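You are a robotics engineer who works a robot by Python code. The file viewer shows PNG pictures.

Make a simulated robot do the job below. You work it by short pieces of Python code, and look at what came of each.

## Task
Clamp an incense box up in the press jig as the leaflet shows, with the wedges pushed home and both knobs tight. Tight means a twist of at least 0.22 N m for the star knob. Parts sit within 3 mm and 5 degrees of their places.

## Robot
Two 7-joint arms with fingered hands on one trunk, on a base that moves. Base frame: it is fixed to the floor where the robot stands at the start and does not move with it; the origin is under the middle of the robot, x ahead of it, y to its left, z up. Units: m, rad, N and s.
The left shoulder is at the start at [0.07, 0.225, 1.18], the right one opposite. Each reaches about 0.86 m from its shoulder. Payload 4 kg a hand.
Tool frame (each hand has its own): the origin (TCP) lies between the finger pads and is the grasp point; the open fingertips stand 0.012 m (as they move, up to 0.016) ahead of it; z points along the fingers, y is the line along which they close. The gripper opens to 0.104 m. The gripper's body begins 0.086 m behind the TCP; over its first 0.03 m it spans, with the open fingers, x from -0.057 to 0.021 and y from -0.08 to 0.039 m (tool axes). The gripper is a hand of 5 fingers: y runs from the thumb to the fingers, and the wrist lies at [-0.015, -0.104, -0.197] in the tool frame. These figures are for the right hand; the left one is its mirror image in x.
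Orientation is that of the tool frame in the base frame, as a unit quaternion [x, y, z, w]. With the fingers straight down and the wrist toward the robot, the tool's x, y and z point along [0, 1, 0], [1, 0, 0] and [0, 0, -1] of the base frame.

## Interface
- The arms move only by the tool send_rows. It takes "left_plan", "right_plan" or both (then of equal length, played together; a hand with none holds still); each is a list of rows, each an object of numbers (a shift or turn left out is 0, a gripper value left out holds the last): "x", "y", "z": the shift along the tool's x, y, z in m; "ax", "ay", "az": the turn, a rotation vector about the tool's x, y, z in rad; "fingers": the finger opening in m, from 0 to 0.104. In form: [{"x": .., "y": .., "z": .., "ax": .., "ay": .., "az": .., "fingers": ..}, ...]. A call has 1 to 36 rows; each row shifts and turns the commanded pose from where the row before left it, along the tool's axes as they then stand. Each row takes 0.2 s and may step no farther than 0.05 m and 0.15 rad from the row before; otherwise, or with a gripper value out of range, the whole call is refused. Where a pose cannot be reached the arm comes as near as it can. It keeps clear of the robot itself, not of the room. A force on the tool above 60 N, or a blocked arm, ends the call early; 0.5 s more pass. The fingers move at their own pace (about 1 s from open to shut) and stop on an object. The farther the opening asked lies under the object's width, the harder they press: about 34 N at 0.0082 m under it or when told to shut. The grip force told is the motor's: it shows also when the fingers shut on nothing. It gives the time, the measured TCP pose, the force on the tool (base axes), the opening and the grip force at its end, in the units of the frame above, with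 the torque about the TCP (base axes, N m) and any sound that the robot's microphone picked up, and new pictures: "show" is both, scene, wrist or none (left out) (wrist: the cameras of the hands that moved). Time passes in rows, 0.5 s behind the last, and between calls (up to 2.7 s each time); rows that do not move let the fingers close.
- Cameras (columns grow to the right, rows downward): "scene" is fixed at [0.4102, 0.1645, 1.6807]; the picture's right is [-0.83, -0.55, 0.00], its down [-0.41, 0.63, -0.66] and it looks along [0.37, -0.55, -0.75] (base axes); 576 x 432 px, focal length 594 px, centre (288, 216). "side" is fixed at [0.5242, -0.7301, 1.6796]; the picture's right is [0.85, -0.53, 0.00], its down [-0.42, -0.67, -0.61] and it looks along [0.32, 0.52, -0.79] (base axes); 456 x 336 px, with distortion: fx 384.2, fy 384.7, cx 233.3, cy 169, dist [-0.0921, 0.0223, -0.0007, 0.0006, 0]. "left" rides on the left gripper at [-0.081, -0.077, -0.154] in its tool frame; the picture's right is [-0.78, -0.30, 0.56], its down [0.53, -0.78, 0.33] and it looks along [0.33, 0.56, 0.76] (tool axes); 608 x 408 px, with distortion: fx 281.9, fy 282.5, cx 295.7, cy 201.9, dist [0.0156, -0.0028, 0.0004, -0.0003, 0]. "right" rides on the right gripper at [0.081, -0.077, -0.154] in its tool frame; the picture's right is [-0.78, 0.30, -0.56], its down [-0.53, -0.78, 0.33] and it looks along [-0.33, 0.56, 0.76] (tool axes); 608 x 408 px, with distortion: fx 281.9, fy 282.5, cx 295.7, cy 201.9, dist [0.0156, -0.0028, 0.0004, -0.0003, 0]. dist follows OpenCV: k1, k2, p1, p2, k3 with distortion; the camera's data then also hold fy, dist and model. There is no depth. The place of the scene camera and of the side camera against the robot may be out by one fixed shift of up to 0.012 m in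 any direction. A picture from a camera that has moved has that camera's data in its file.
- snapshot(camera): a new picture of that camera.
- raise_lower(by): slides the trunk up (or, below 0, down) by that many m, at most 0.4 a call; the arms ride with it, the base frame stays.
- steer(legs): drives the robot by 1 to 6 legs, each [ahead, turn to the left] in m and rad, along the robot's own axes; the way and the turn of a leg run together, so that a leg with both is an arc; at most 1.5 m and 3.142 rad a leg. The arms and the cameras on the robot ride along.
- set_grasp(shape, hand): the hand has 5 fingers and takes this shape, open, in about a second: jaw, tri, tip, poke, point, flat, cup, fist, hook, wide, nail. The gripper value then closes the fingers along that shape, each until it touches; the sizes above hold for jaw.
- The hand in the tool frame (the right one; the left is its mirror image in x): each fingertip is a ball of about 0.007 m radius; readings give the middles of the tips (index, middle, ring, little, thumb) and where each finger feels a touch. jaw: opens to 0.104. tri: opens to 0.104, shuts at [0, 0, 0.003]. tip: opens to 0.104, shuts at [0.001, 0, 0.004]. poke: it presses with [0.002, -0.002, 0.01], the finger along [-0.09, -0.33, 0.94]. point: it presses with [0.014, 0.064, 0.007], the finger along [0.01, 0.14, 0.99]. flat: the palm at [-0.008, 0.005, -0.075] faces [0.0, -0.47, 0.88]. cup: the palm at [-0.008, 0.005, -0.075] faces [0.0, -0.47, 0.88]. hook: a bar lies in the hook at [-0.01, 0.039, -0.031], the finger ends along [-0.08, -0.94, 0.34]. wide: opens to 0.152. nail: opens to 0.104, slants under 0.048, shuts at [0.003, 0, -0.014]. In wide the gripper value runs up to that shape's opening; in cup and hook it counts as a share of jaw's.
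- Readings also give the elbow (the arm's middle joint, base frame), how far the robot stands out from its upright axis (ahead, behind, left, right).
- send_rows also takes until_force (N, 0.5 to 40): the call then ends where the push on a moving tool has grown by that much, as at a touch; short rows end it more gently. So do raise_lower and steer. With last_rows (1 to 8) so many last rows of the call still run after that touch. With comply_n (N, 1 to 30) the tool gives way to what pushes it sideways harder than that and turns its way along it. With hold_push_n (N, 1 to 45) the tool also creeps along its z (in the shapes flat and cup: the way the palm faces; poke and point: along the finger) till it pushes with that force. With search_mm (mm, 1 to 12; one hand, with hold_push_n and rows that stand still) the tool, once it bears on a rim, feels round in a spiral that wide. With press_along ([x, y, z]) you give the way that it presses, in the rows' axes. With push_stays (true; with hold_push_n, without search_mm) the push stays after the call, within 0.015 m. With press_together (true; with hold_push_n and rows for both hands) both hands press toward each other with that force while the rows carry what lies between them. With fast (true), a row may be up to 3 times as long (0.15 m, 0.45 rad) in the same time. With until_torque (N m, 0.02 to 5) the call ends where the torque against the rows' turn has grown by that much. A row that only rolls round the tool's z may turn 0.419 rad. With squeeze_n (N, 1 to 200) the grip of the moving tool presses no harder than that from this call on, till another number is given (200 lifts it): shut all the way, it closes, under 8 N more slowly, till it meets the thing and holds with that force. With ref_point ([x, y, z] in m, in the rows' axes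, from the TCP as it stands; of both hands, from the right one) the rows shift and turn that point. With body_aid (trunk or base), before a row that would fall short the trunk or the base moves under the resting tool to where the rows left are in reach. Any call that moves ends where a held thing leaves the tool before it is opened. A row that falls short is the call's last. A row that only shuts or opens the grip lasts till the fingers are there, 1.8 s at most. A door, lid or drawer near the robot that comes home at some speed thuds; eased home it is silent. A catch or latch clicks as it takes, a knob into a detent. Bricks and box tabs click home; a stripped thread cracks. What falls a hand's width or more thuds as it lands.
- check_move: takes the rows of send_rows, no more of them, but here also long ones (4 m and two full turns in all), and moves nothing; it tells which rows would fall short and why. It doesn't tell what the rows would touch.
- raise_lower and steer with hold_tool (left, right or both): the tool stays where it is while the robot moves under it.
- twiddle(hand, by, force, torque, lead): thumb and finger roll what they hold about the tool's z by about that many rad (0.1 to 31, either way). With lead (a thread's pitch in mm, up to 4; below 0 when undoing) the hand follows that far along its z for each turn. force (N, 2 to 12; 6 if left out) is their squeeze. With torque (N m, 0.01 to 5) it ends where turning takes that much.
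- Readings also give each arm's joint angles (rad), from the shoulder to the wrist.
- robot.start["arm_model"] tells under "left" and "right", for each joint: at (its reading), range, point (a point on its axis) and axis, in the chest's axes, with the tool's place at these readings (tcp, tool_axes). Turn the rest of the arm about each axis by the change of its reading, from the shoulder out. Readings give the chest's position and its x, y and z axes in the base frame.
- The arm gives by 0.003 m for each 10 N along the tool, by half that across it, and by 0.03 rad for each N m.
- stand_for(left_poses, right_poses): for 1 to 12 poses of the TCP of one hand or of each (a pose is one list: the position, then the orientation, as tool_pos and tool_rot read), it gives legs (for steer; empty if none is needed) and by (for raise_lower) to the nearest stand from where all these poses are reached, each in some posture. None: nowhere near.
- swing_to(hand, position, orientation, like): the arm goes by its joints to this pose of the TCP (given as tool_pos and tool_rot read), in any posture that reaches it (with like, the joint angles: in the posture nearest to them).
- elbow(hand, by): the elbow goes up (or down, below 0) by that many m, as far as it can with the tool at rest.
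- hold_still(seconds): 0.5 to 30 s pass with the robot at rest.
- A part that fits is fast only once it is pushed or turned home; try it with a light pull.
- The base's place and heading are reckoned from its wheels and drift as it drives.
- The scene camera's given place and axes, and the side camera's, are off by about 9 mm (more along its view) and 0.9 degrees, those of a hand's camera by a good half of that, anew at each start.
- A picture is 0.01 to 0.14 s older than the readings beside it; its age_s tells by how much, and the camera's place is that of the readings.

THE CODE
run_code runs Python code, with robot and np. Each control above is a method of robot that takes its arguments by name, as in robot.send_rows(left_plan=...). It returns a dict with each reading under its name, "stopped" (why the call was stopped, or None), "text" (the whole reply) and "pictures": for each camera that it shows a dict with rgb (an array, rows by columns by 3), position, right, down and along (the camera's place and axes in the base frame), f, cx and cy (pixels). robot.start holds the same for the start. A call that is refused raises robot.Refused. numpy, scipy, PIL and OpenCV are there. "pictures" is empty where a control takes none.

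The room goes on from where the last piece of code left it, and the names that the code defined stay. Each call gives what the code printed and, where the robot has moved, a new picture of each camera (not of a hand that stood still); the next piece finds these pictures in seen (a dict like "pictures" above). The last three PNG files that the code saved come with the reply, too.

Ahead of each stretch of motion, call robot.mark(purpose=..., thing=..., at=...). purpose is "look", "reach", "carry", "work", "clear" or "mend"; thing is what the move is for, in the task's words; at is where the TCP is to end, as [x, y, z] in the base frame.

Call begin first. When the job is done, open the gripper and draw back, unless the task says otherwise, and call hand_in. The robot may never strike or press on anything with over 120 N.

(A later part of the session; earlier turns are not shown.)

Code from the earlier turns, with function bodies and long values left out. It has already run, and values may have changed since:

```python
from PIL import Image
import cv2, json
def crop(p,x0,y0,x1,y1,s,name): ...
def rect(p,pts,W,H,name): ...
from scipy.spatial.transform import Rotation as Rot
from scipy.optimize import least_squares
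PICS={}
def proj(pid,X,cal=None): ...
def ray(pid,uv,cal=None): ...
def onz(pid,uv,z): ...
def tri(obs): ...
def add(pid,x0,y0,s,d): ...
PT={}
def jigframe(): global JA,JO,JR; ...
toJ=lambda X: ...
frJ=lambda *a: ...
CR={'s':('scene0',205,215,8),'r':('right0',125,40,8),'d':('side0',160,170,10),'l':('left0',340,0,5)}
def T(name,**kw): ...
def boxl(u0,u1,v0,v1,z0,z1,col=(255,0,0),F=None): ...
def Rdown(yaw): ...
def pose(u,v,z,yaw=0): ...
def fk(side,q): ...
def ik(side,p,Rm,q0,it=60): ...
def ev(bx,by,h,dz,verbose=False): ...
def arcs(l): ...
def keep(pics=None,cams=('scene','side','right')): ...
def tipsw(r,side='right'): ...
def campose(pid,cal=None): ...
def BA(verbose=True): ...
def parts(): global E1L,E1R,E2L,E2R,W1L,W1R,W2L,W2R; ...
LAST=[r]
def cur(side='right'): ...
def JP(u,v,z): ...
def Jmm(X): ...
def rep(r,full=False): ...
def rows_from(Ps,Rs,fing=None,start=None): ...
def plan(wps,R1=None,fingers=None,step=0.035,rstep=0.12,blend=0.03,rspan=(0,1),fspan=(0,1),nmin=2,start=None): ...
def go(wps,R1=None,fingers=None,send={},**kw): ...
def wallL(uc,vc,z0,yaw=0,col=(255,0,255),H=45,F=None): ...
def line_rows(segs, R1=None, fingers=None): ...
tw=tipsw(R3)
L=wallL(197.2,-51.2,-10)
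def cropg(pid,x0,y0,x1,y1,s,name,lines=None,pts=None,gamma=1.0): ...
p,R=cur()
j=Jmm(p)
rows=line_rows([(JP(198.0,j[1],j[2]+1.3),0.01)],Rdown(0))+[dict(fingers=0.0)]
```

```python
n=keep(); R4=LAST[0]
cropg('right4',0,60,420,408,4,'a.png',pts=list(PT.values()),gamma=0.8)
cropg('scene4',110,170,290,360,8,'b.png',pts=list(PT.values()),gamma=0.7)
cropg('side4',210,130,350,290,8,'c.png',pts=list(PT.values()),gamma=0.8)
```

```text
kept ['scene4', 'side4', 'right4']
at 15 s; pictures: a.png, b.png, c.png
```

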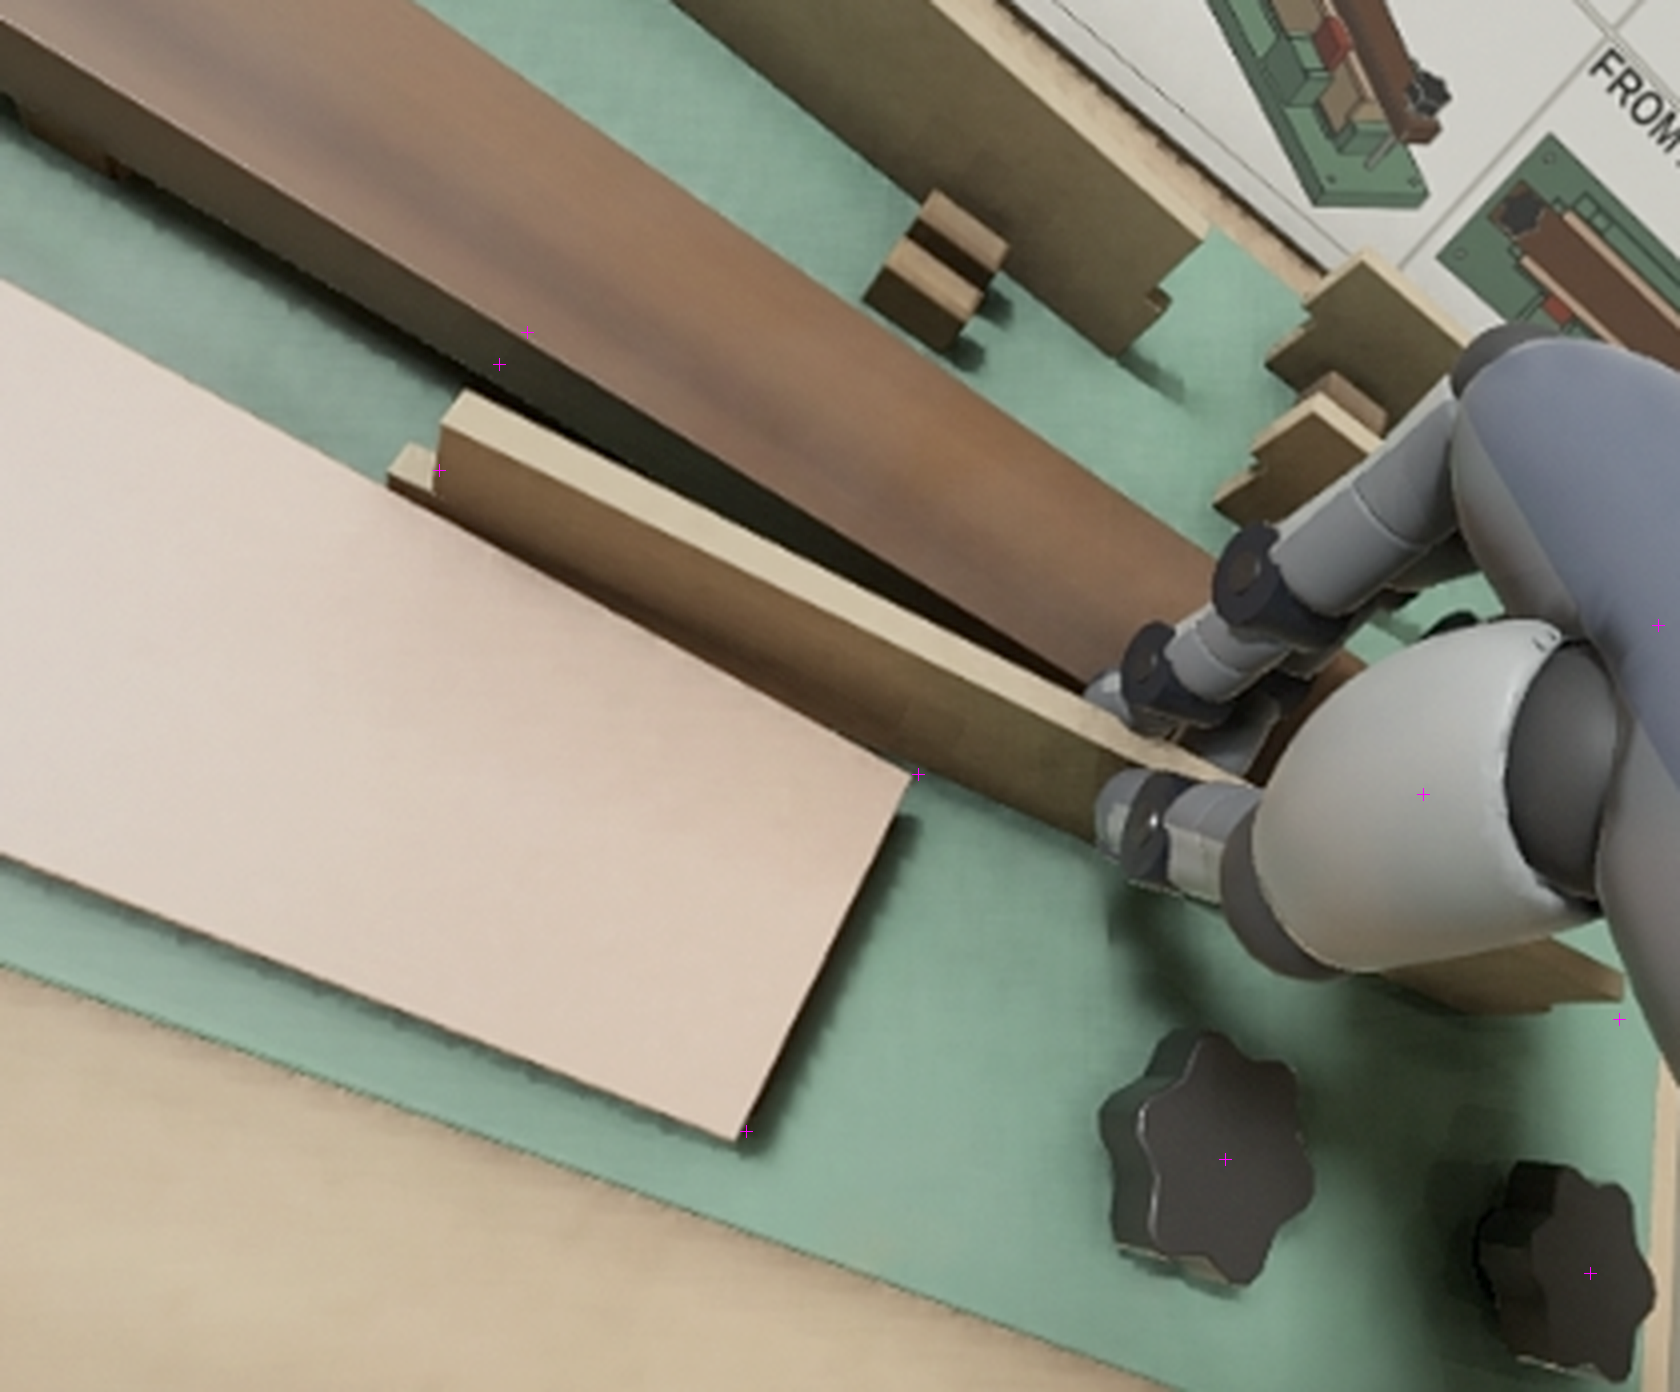

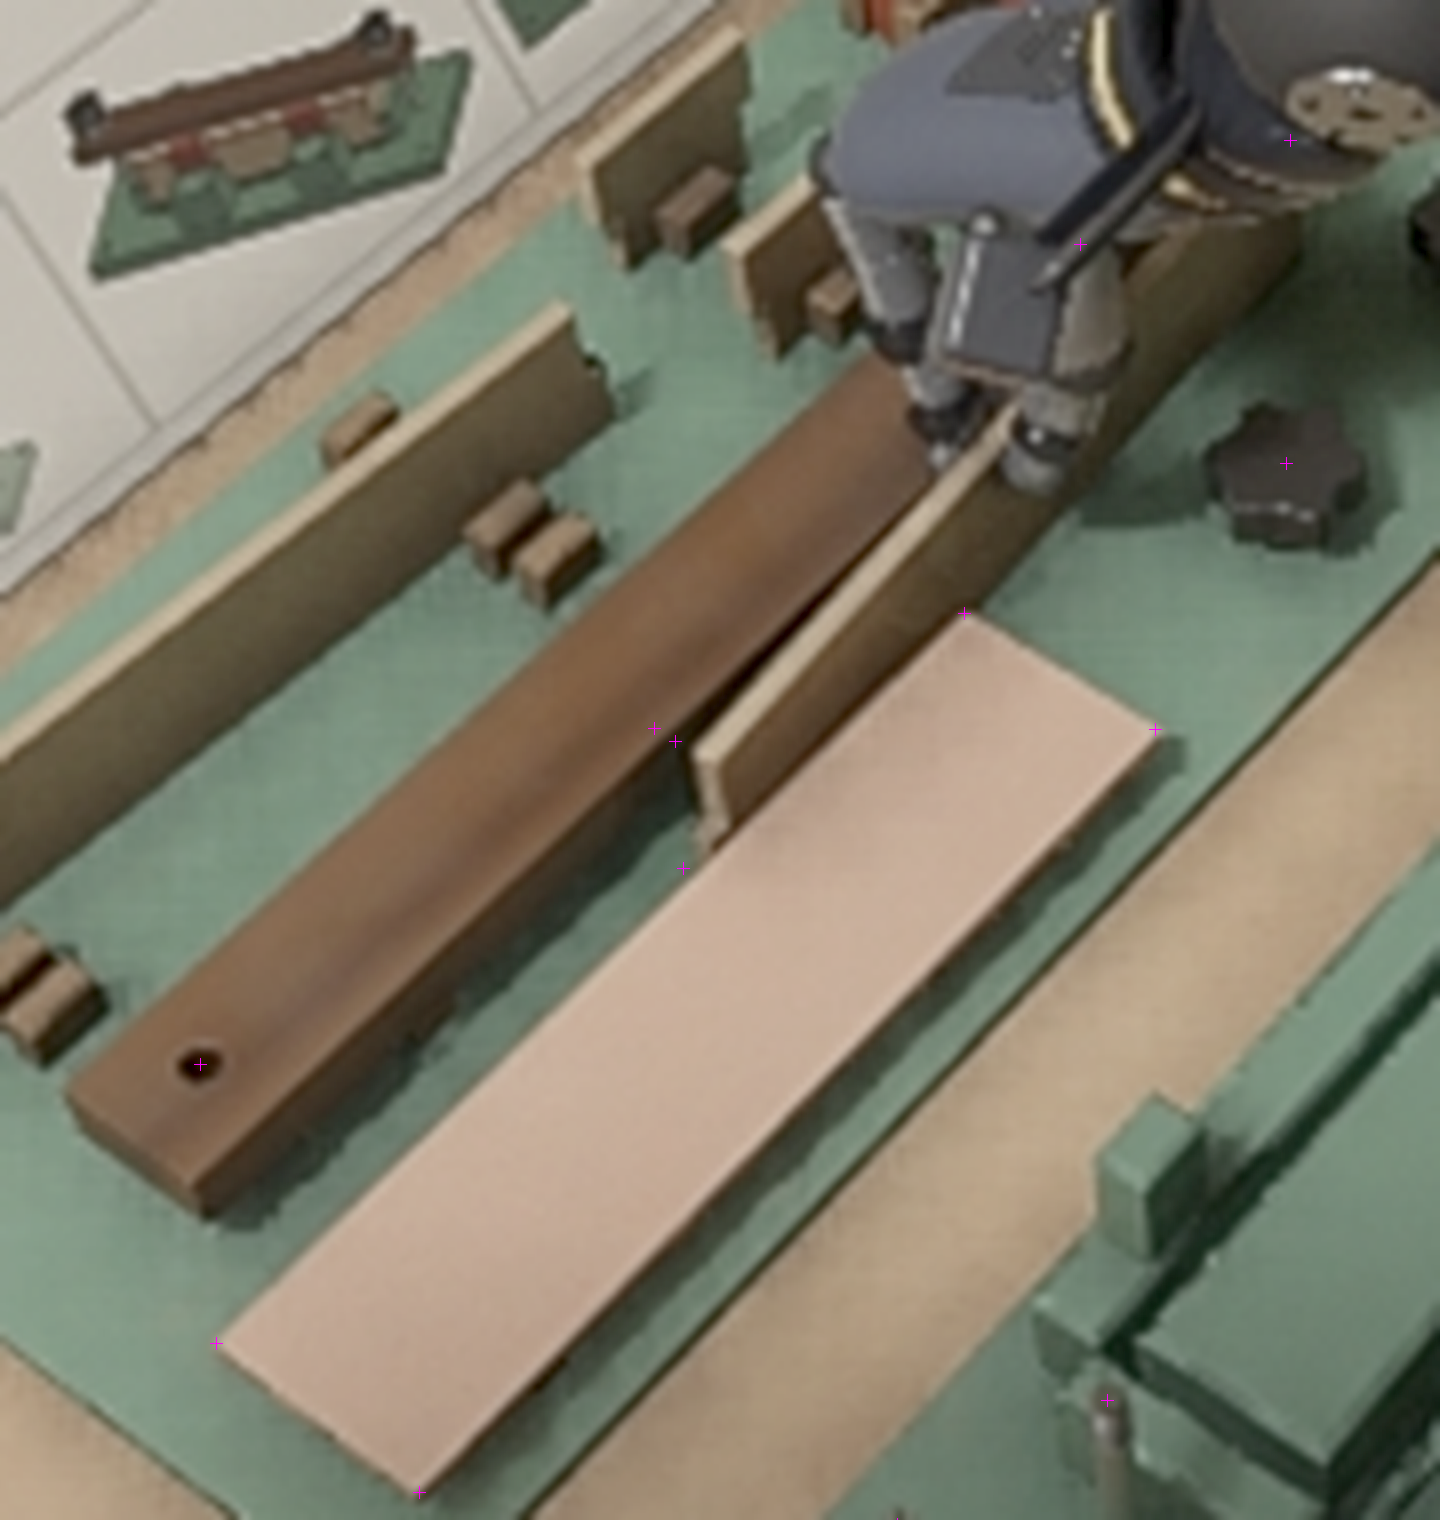

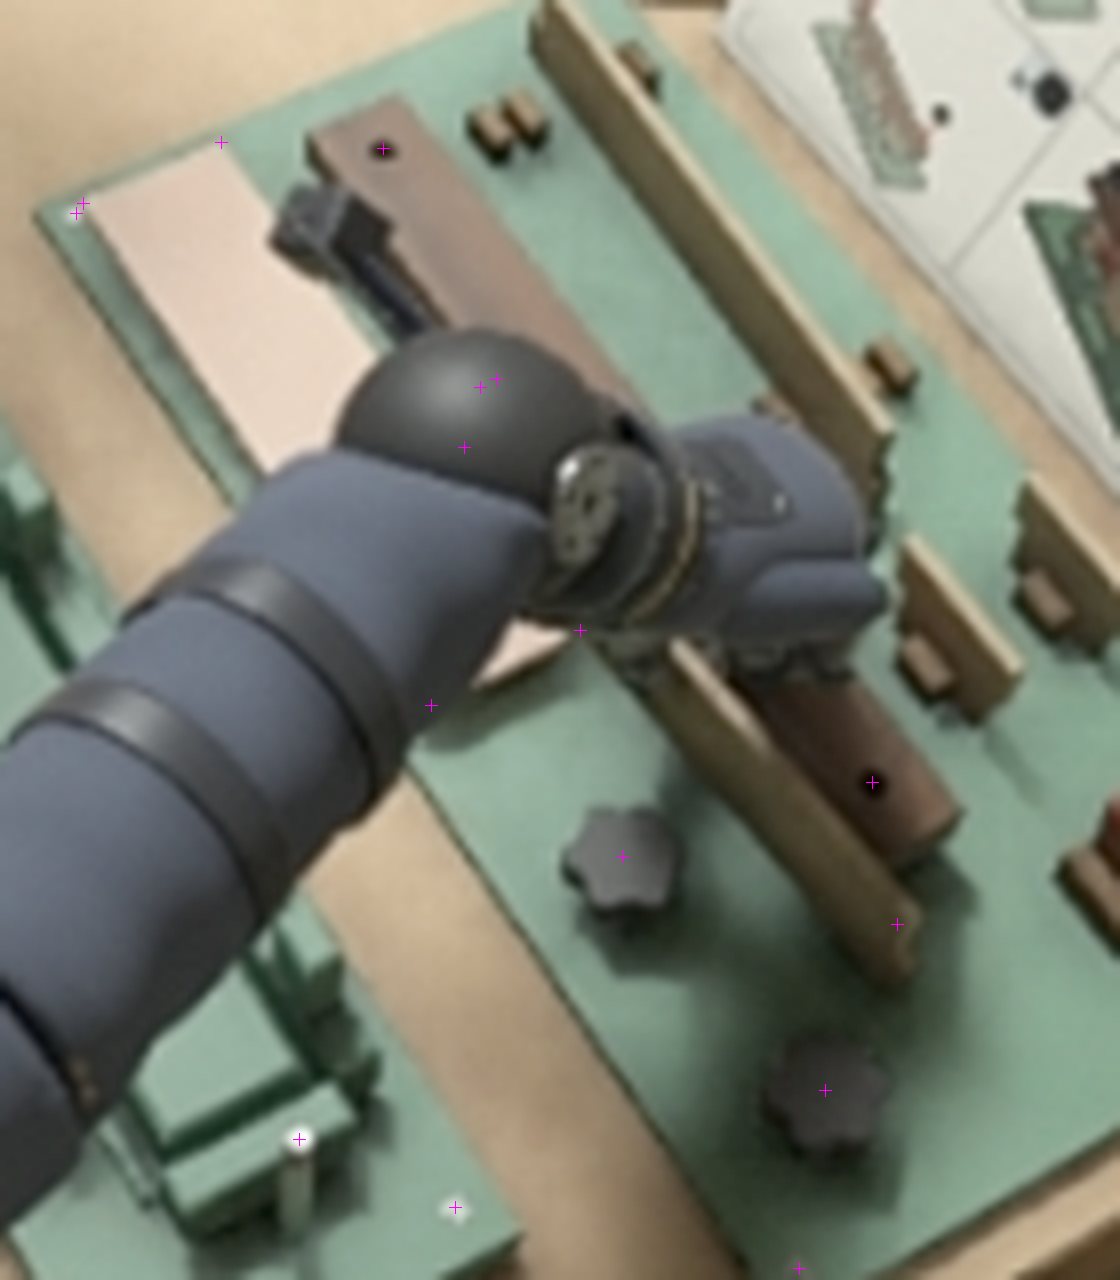

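```python
robot.mark(purpose='carry',thing='first long wall',at=[float(x) for x in JP(27,0,41)])
p,R=cur(); j=Jmm(p)
Ps=[JP(j[0]+1,j[1],j[2]+0.5),JP(j[0]+2,j[1],j[2]+1.5),JP(j[0]+2.5,j[1],j[2]+3),JP(j[0]+2.5,j[1],j[2]+5)]
Rs=[Rdown(np.radians(a)) for a in(-3,-6,-8,-8)]
r=rep(robot.send_rows(right_plan=rows_from(Ps,Rs)))
```

```text
t 16.0 stopped: None | TCP(J) [200.  -51.8  39. ] rot(J)deg [ 0.08  0.24 -8.14] F(J) [-0.1  0.3 -0.7] T [0.03  0.011 0.   ] open 0.0 gripF 15.0
    right_fingertips: [[0.0097, 0.0024, 0.0043], [-0.0077, 0.0063, 0.0028], [-0.0248, -0.0059, -0.0647], [-0.0369, -0.0062, -0.0708], [-0.0006, -0.0103, 0.0032]]
    right_touch: [[0.0097, -0.0021, 0.0042], [-0.0094, 0.0024, 0.0024], -, -, [-0.0006, -0.0057, 0.0026]]
    right_joint angles: [-0.005, 0.859, -0.168, 1.642, 0.44, -0.967, 0.717]
    right_elbow: [0.5204, -0.4836, 1.076]
    right joints allow a turn about the tool's z of: [2.967, -2.443]
    trunk travel left (down, up): [-0.787, 0.153]
at 16 s; pictures: scene, right, side
```

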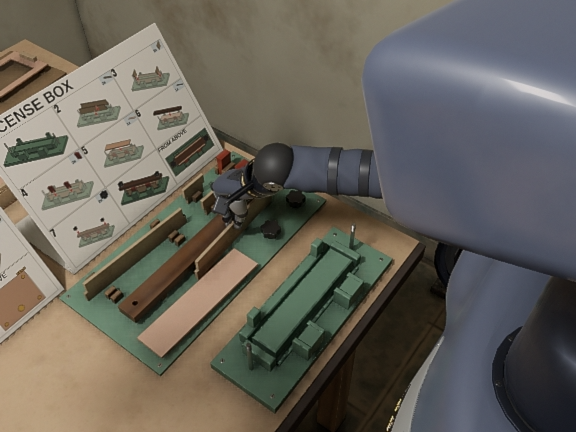

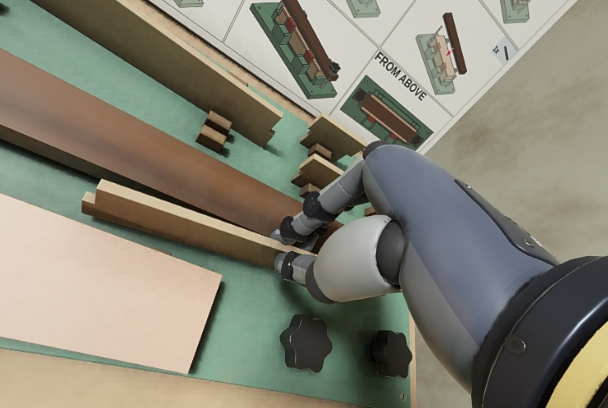

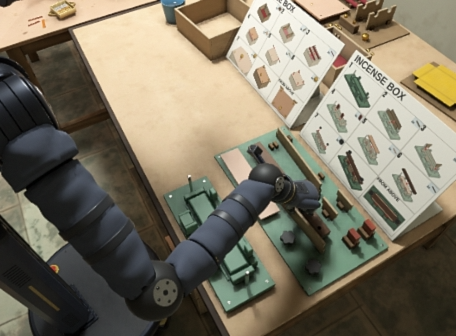

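```python
n=keep(); R5=LAST[0]
cropg('right5',0,100,420,408,4,'a.png',pts=list(PT.values()),gamma=0.8)
cropg('scene5',110,170,290,370,8,'b.png',pts=list(PT.values()),gamma=0.7)
cropg('side5',210,130,350,290,8,'c.png',pts=list(PT.values()),gamma=0.8)
```

```text
kept ['scene5', 'side5', 'right5']
at 16 s; pictures: a.png, b.png, c.png
```

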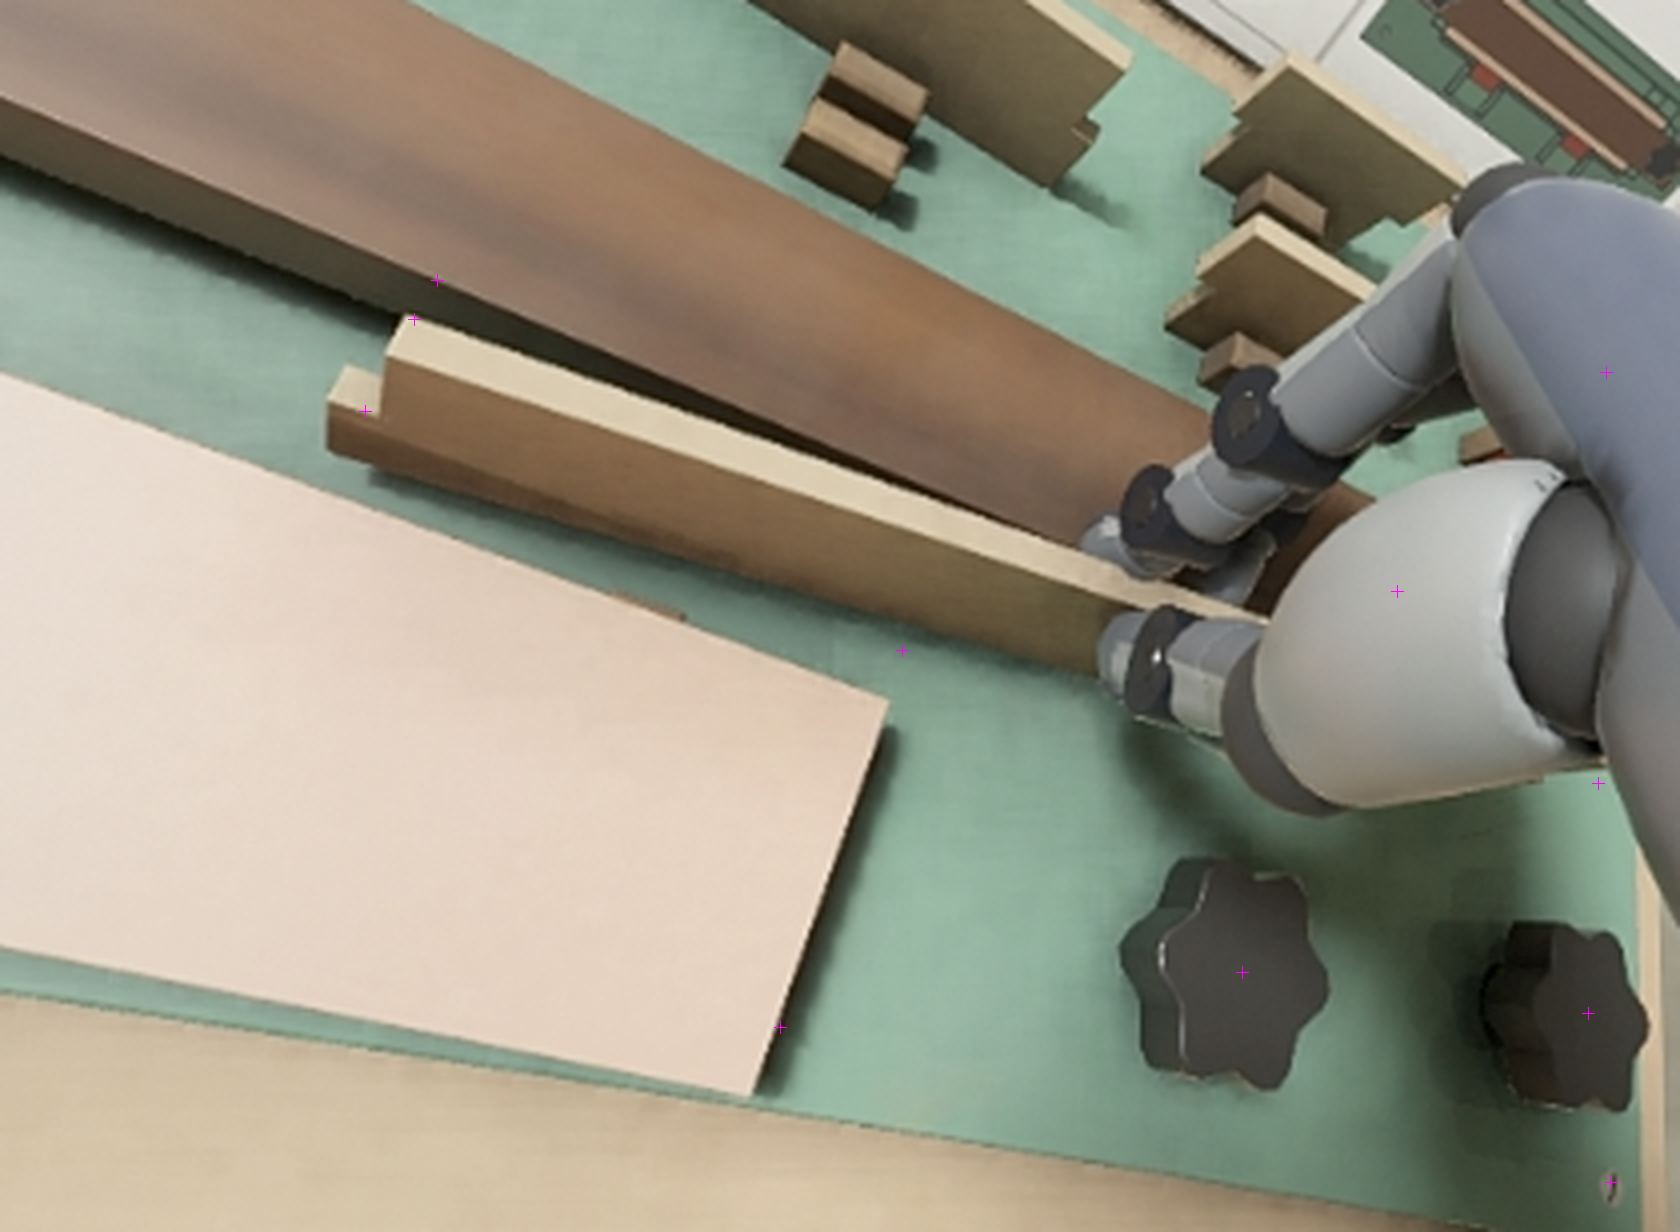

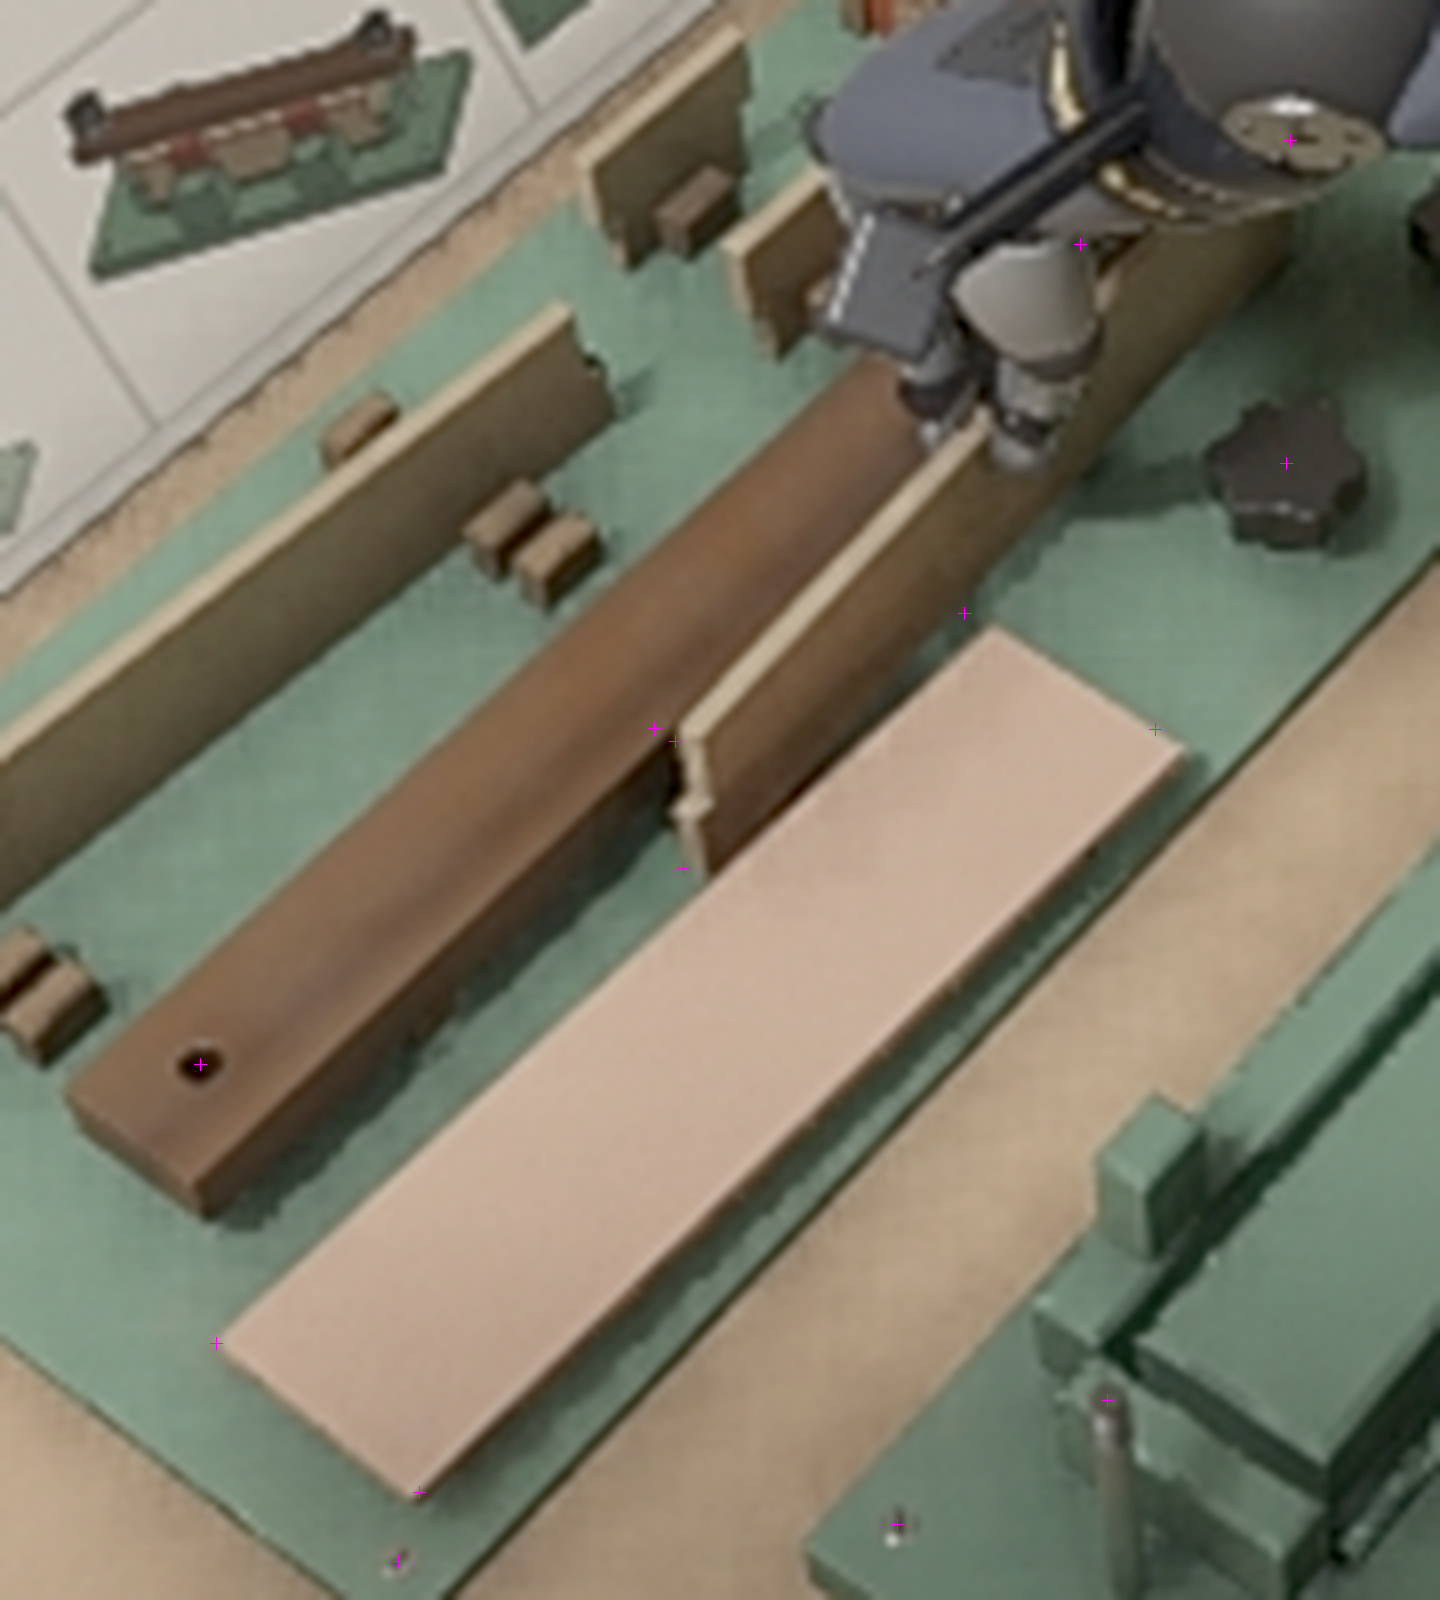

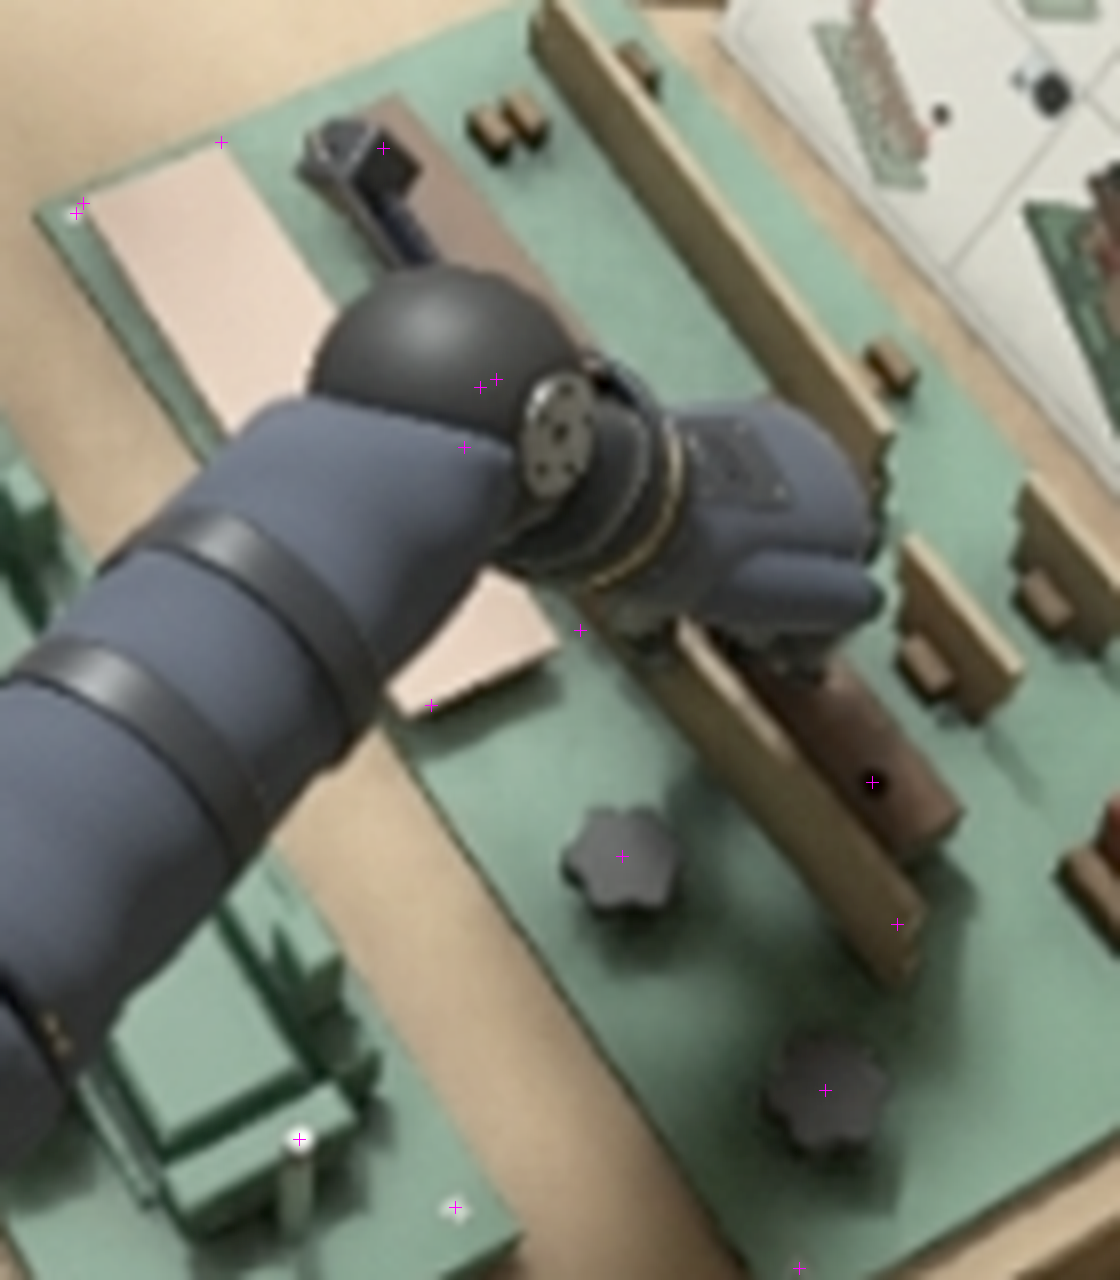

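```python
from scipy.ndimage import map_coordinates, gaussian_filter
from matplotlib.path import Path as MPath
```

```text
Traceback (most recent call last):
  File "code28", line 3, in <module>
    from matplotlib.path import Path as MPath
ModuleNotFoundError: No module named 'matplotlib'
at 16 s; pictures: none, as the robot has not moved
```

```python
from scipy.ndimage import map_coordinates, gaussian_filter
def prism(prof,t0,t1,ax=0):
    # profile in the two other axes, extruded along ax ; returns edges (mm)
    def P(t,a): 
        l=list(a); l.insert(ax,t); return np.array(l,float)
    E=[]; n=len(prof)
    for i in range(n):
        a,b=prof[i],prof[(i+1)%n]
        E+=[(P(t0,a),P(t0,b)),(P(t1,a),P(t1,b)),(P(t0,a),P(t1,a))]
    return E
def boxE(u0,u1,v0,v1,z0,z1): return prism([(v0,z0),(v1,z0),(v1,z1),(v0,z1)],u0,u1)
def hidden(X,c,boxes,eps=0.25):
    h=np.zeros(len(X),bool); d=c-X
    for b in boxes:
        lo=np.array(b[0::2])+eps; hi=np.array(b[1::2])-eps
        with np.errstate(divide='ignore',invalid='ignore'):
            t1=(lo-X)/d; t2=(hi-X)/d
        tn=np.minimum(t1,t2).max(1); tf=np.maximum(t1,t2).min(1); h|=(tf>np.maximum(tn,0))&(tn<1)
    return h
def objpose(x):  # x: u,v,z mm + rotvec deg in jig frame -> base frame (t, R)
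    return JP(*x[:3]), JR@Rot.from_rotvec(np.radians(x[3:6])).as_matrix()
def toW(x,X):
    t,R=objpose(x); return t+np.atleast_2d(X)@R.T/1000
HAND=[(268,228),(280,212),(300,186),(312,160),(362,135),(420,140),(608,250),(608,408),(440,408),(402,300),(335,312),(300,300),(268,280)]
def lin(pid):
    p=PICS[pid][1]
    if '_f' not in p: p['_f']=np.stack([gaussian_filter(p['rgb'][:,:,k].astype(float),0.5) for k in range(3)],2)
    return p['_f']
def edge_samples(pid,x,edges,boxes,rng,masks=(),spacing=3.0,occ=(),thr=5):
    t,R=objpose(x); c=(campose(pid)[0]-t)@R*1000; im=lin(pid); H,W=im.shape[:2]; out=[]
    tc,Rc=campose(pid)
    for ei,(A,B) in enumerate(edges):
        Y=(toW(x,[A,B])-tc)@Rc
        if (Y[:,2]<0.02).all(): continue
        ss=np.linspace(0,1,40); Xs=A+(B-A)*ss[:,None]; Y=(toW(x,Xs)-tc)@Rc; g=(Y[:,2]>0.02)&(np.hypot(Y[:,0],Y[:,1])<1.5*Y[:,2])
        if g.sum()<2: continue
        ss=ss[g]; q=proj(pid,toW(x,Xs[g])); cl=np.r_[0,np.cumsum(np.linalg.norm(np.diff(q,axis=0),axis=1))]
        if cl[-1]<4: continue
        n=max(1,int((cl[-1]-3)/spacing)); s=np.interp((np.arange(n)+0.5)/n*(cl[-1]-3)+1.5,cl,ss)
        X=A+(B-A)*s[:,None]; q=proj(pid,toW(x,X)); q2=proj(pid,toW(x,X+(B-A)*1e-3)); tg=q2-q; tg/=np.linalg.norm(tg,axis=1)[:,None]; nr=np.stack([-tg[:,1],tg[:,0]],1)
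        ok=~hidden(X,c,boxes)&(q[:,0]>3)&(q[:,0]<W-3)&(q[:,1]>3)&(q[:,1]<H-3)
        if len(occ): ok&=~hidden(Jmm(toW(x,X)),Jmm(tc),occ,-0.5)
        for m in masks: ok&=np.array([cv2.pointPolygonTest(np.float32(m),(float(a),float(b)),False)<0 for a,b in q])
        o=np.arange(-rng-0.5,rng+0.51,0.25)
        for i in np.where(ok)[0]:
            pr=0
            for k in(-1,0,1):
                pts=q[i]+o[:,None]*nr[i]+k*tg[i]*0.8-0.5
                pr=pr+np.stack([map_coordinates(im[:,:,ch],[pts[:,1],pts[:,0]],order=1,mode='nearest') for ch in range(3)],1)/3
            gr=np.linalg.norm(pr[4:]-pr[:-4],axis=1); oo=o[2:-2]; k=np.argmax(gr*np.exp(-0.5*(oo/(rng*1.0))**2))
            while 0<k<len(gr)-1 and max(gr[k-1],gr[k+1])>gr[k]: k+=1 if gr[k+1]>gr[k-1] else -1
            if k in(0,len(gr)-1) or gr[k]<thr: continue
            d=oo[k]+0.25*0.5*(gr[k-1]-gr[k+1])/(gr[k-1]-2*gr[k]+gr[k+1]-1e-9)
            out.append((ei,s[i],*(q[i]+d*nr[i]),*nr[i],min(1,gr[k]/20)))
    return np.array(out).reshape(-1,7)
def fit(model,x0,views,free=None,prior=None,rngs=(3,2,1.5,1.2),pts=(),occ=(),quiet=False):
    # model(x)->(edges,boxes); views: {pid:masks}; pts: [(pid,Xobj or fn,uv)]
    x=np.array(x0,float); free=list(range(len(x))) if free is None else free
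    for rng in rngs:
        E,Bx=model(x); Sm={p:edge_samples(p,x,E,Bx,rng,m,occ=occ) for p,m in views.items()} if rng else {}
        def f(y):
            z=x.copy(); z[free]=y; E=np.array(model(z)[0]); r=[np.zeros(0)]
            for p,s in Sm.items():
                if len(s)==0: continue
                e=E[s[:,0].astype(int)]; X=e[:,0]+(e[:,1]-e[:,0])*s[:,1:2]
                r.append(((proj(p,toW(z,X))-s[:,2:4])*s[:,4:6]).sum(1)*s[:,6]/0.4)
            for p,X,uv in pts: r.append((proj(p,toW(z,X))[0]-uv)/0.4)
            if prior is not None: r.append((z-np.array(x0))/np.array(prior))
            return np.concatenate(r)
        so=least_squares(f,x[free],loss='cauchy' if rng else 'linear',f_scale=1.2); x[free]=so.x
    if not quiet:
        try: sd=np.sqrt(np.diag(np.linalg.inv(so.jac.T@so.jac)))
        except: sd=None
        print('fit',np.round(x,2),'\n   sd',None if sd is None else np.round(sd,2),{p:len(s) for p,s in Sm.items()},'med res px',round(float(np.median(np.abs(so.fun)))*0.4,2))
    return x
def mlines(model,x,pid,col=(255,0,255),occ=()):
    E,Bx=model(x); t,R=objpose(x); c=(campose(pid)[0]-t)@R*1000; L=[]
    for A,B in E:
        n=max(2,int(np.linalg.norm(B-A)/4)); X=np.linspace(A,B,n+1); M=(X[1:]+X[:-1])/2; h=hidden(M,c,Bx)
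        if len(occ): h|=hidden(Jmm(toW(x,M)),Jmm(campose(pid)[0]),occ)
        Xw=toW(x,X); i=0
        while i<n:
            if h[i]: i+=1; continue
            k=i
            while k<n and not h[k]: k+=1
            L.append((Xw[i],Xw[k],col)); i=k
    return L
WD=[6,228,240,45,22.5]
def wallM(x):   # origin: middle of top edge
    t,l1,l2,H,h=x[6:11] if len(x)>6 else WD
    pr=[(-l2/2,-H),(l2/2,-H),(l2/2,-h),(l1/2,-h),(l1/2,0),(-l1/2,0),(-l1/2,-h),(-l2/2,-h)]
    return prism(pr,-t/2,t/2),[(-t/2,t/2,-l2/2,l2/2,-H,-h+0.3),(-t/2,t/2,-l1/2,l1/2,-h-0.3,0)]
HANDO=[(262,270),(275,205),(300,180),(312,160),(362,135),(420,140),(608,250),(608,408),(440,408),(402,300),(335,325),(300,312),(268,300)]
panelB=(126,184,-20,219,2.5,6.5)
x=fit(wallM,[197.7,-51.5,35.7,0,0,0]+WD,{'scene0':[],'side0':[],'right0':[],'right1':[[(240,300),(330,250),(330,370),(240,370)]],'right2':[HANDO],'right3':[HANDO],'left0':[]},occ=[panelB],rngs=(2.5,2,1.5,1.2))
cropg('right3',90,120,420,340,5,'a.png',lines=mlines(wallM,x,'right3'),gamma=0.8)
cropg('scene0',180,180,285,290,12,'b.png',lines=mlines(wallM,x,'scene0'),gamma=0.7)
```

```text
fit [197.5  -50.71  36.27  -0.33  -0.28  -0.26   5.55 226.46 237.85  45.76  22.8 ] 
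   sd [0.11 0.29 0.21 0.14 0.19 0.06 0.04 0.53 0.45 0.39 0.31] {'scene0': 112, 'side0': 77, 'right0': 84, 'right1': 83, 'right2': 190, 'right3': 213, 'left0': 29} med res px 0.08
at 16 s; pictures: a.png, b.png
```

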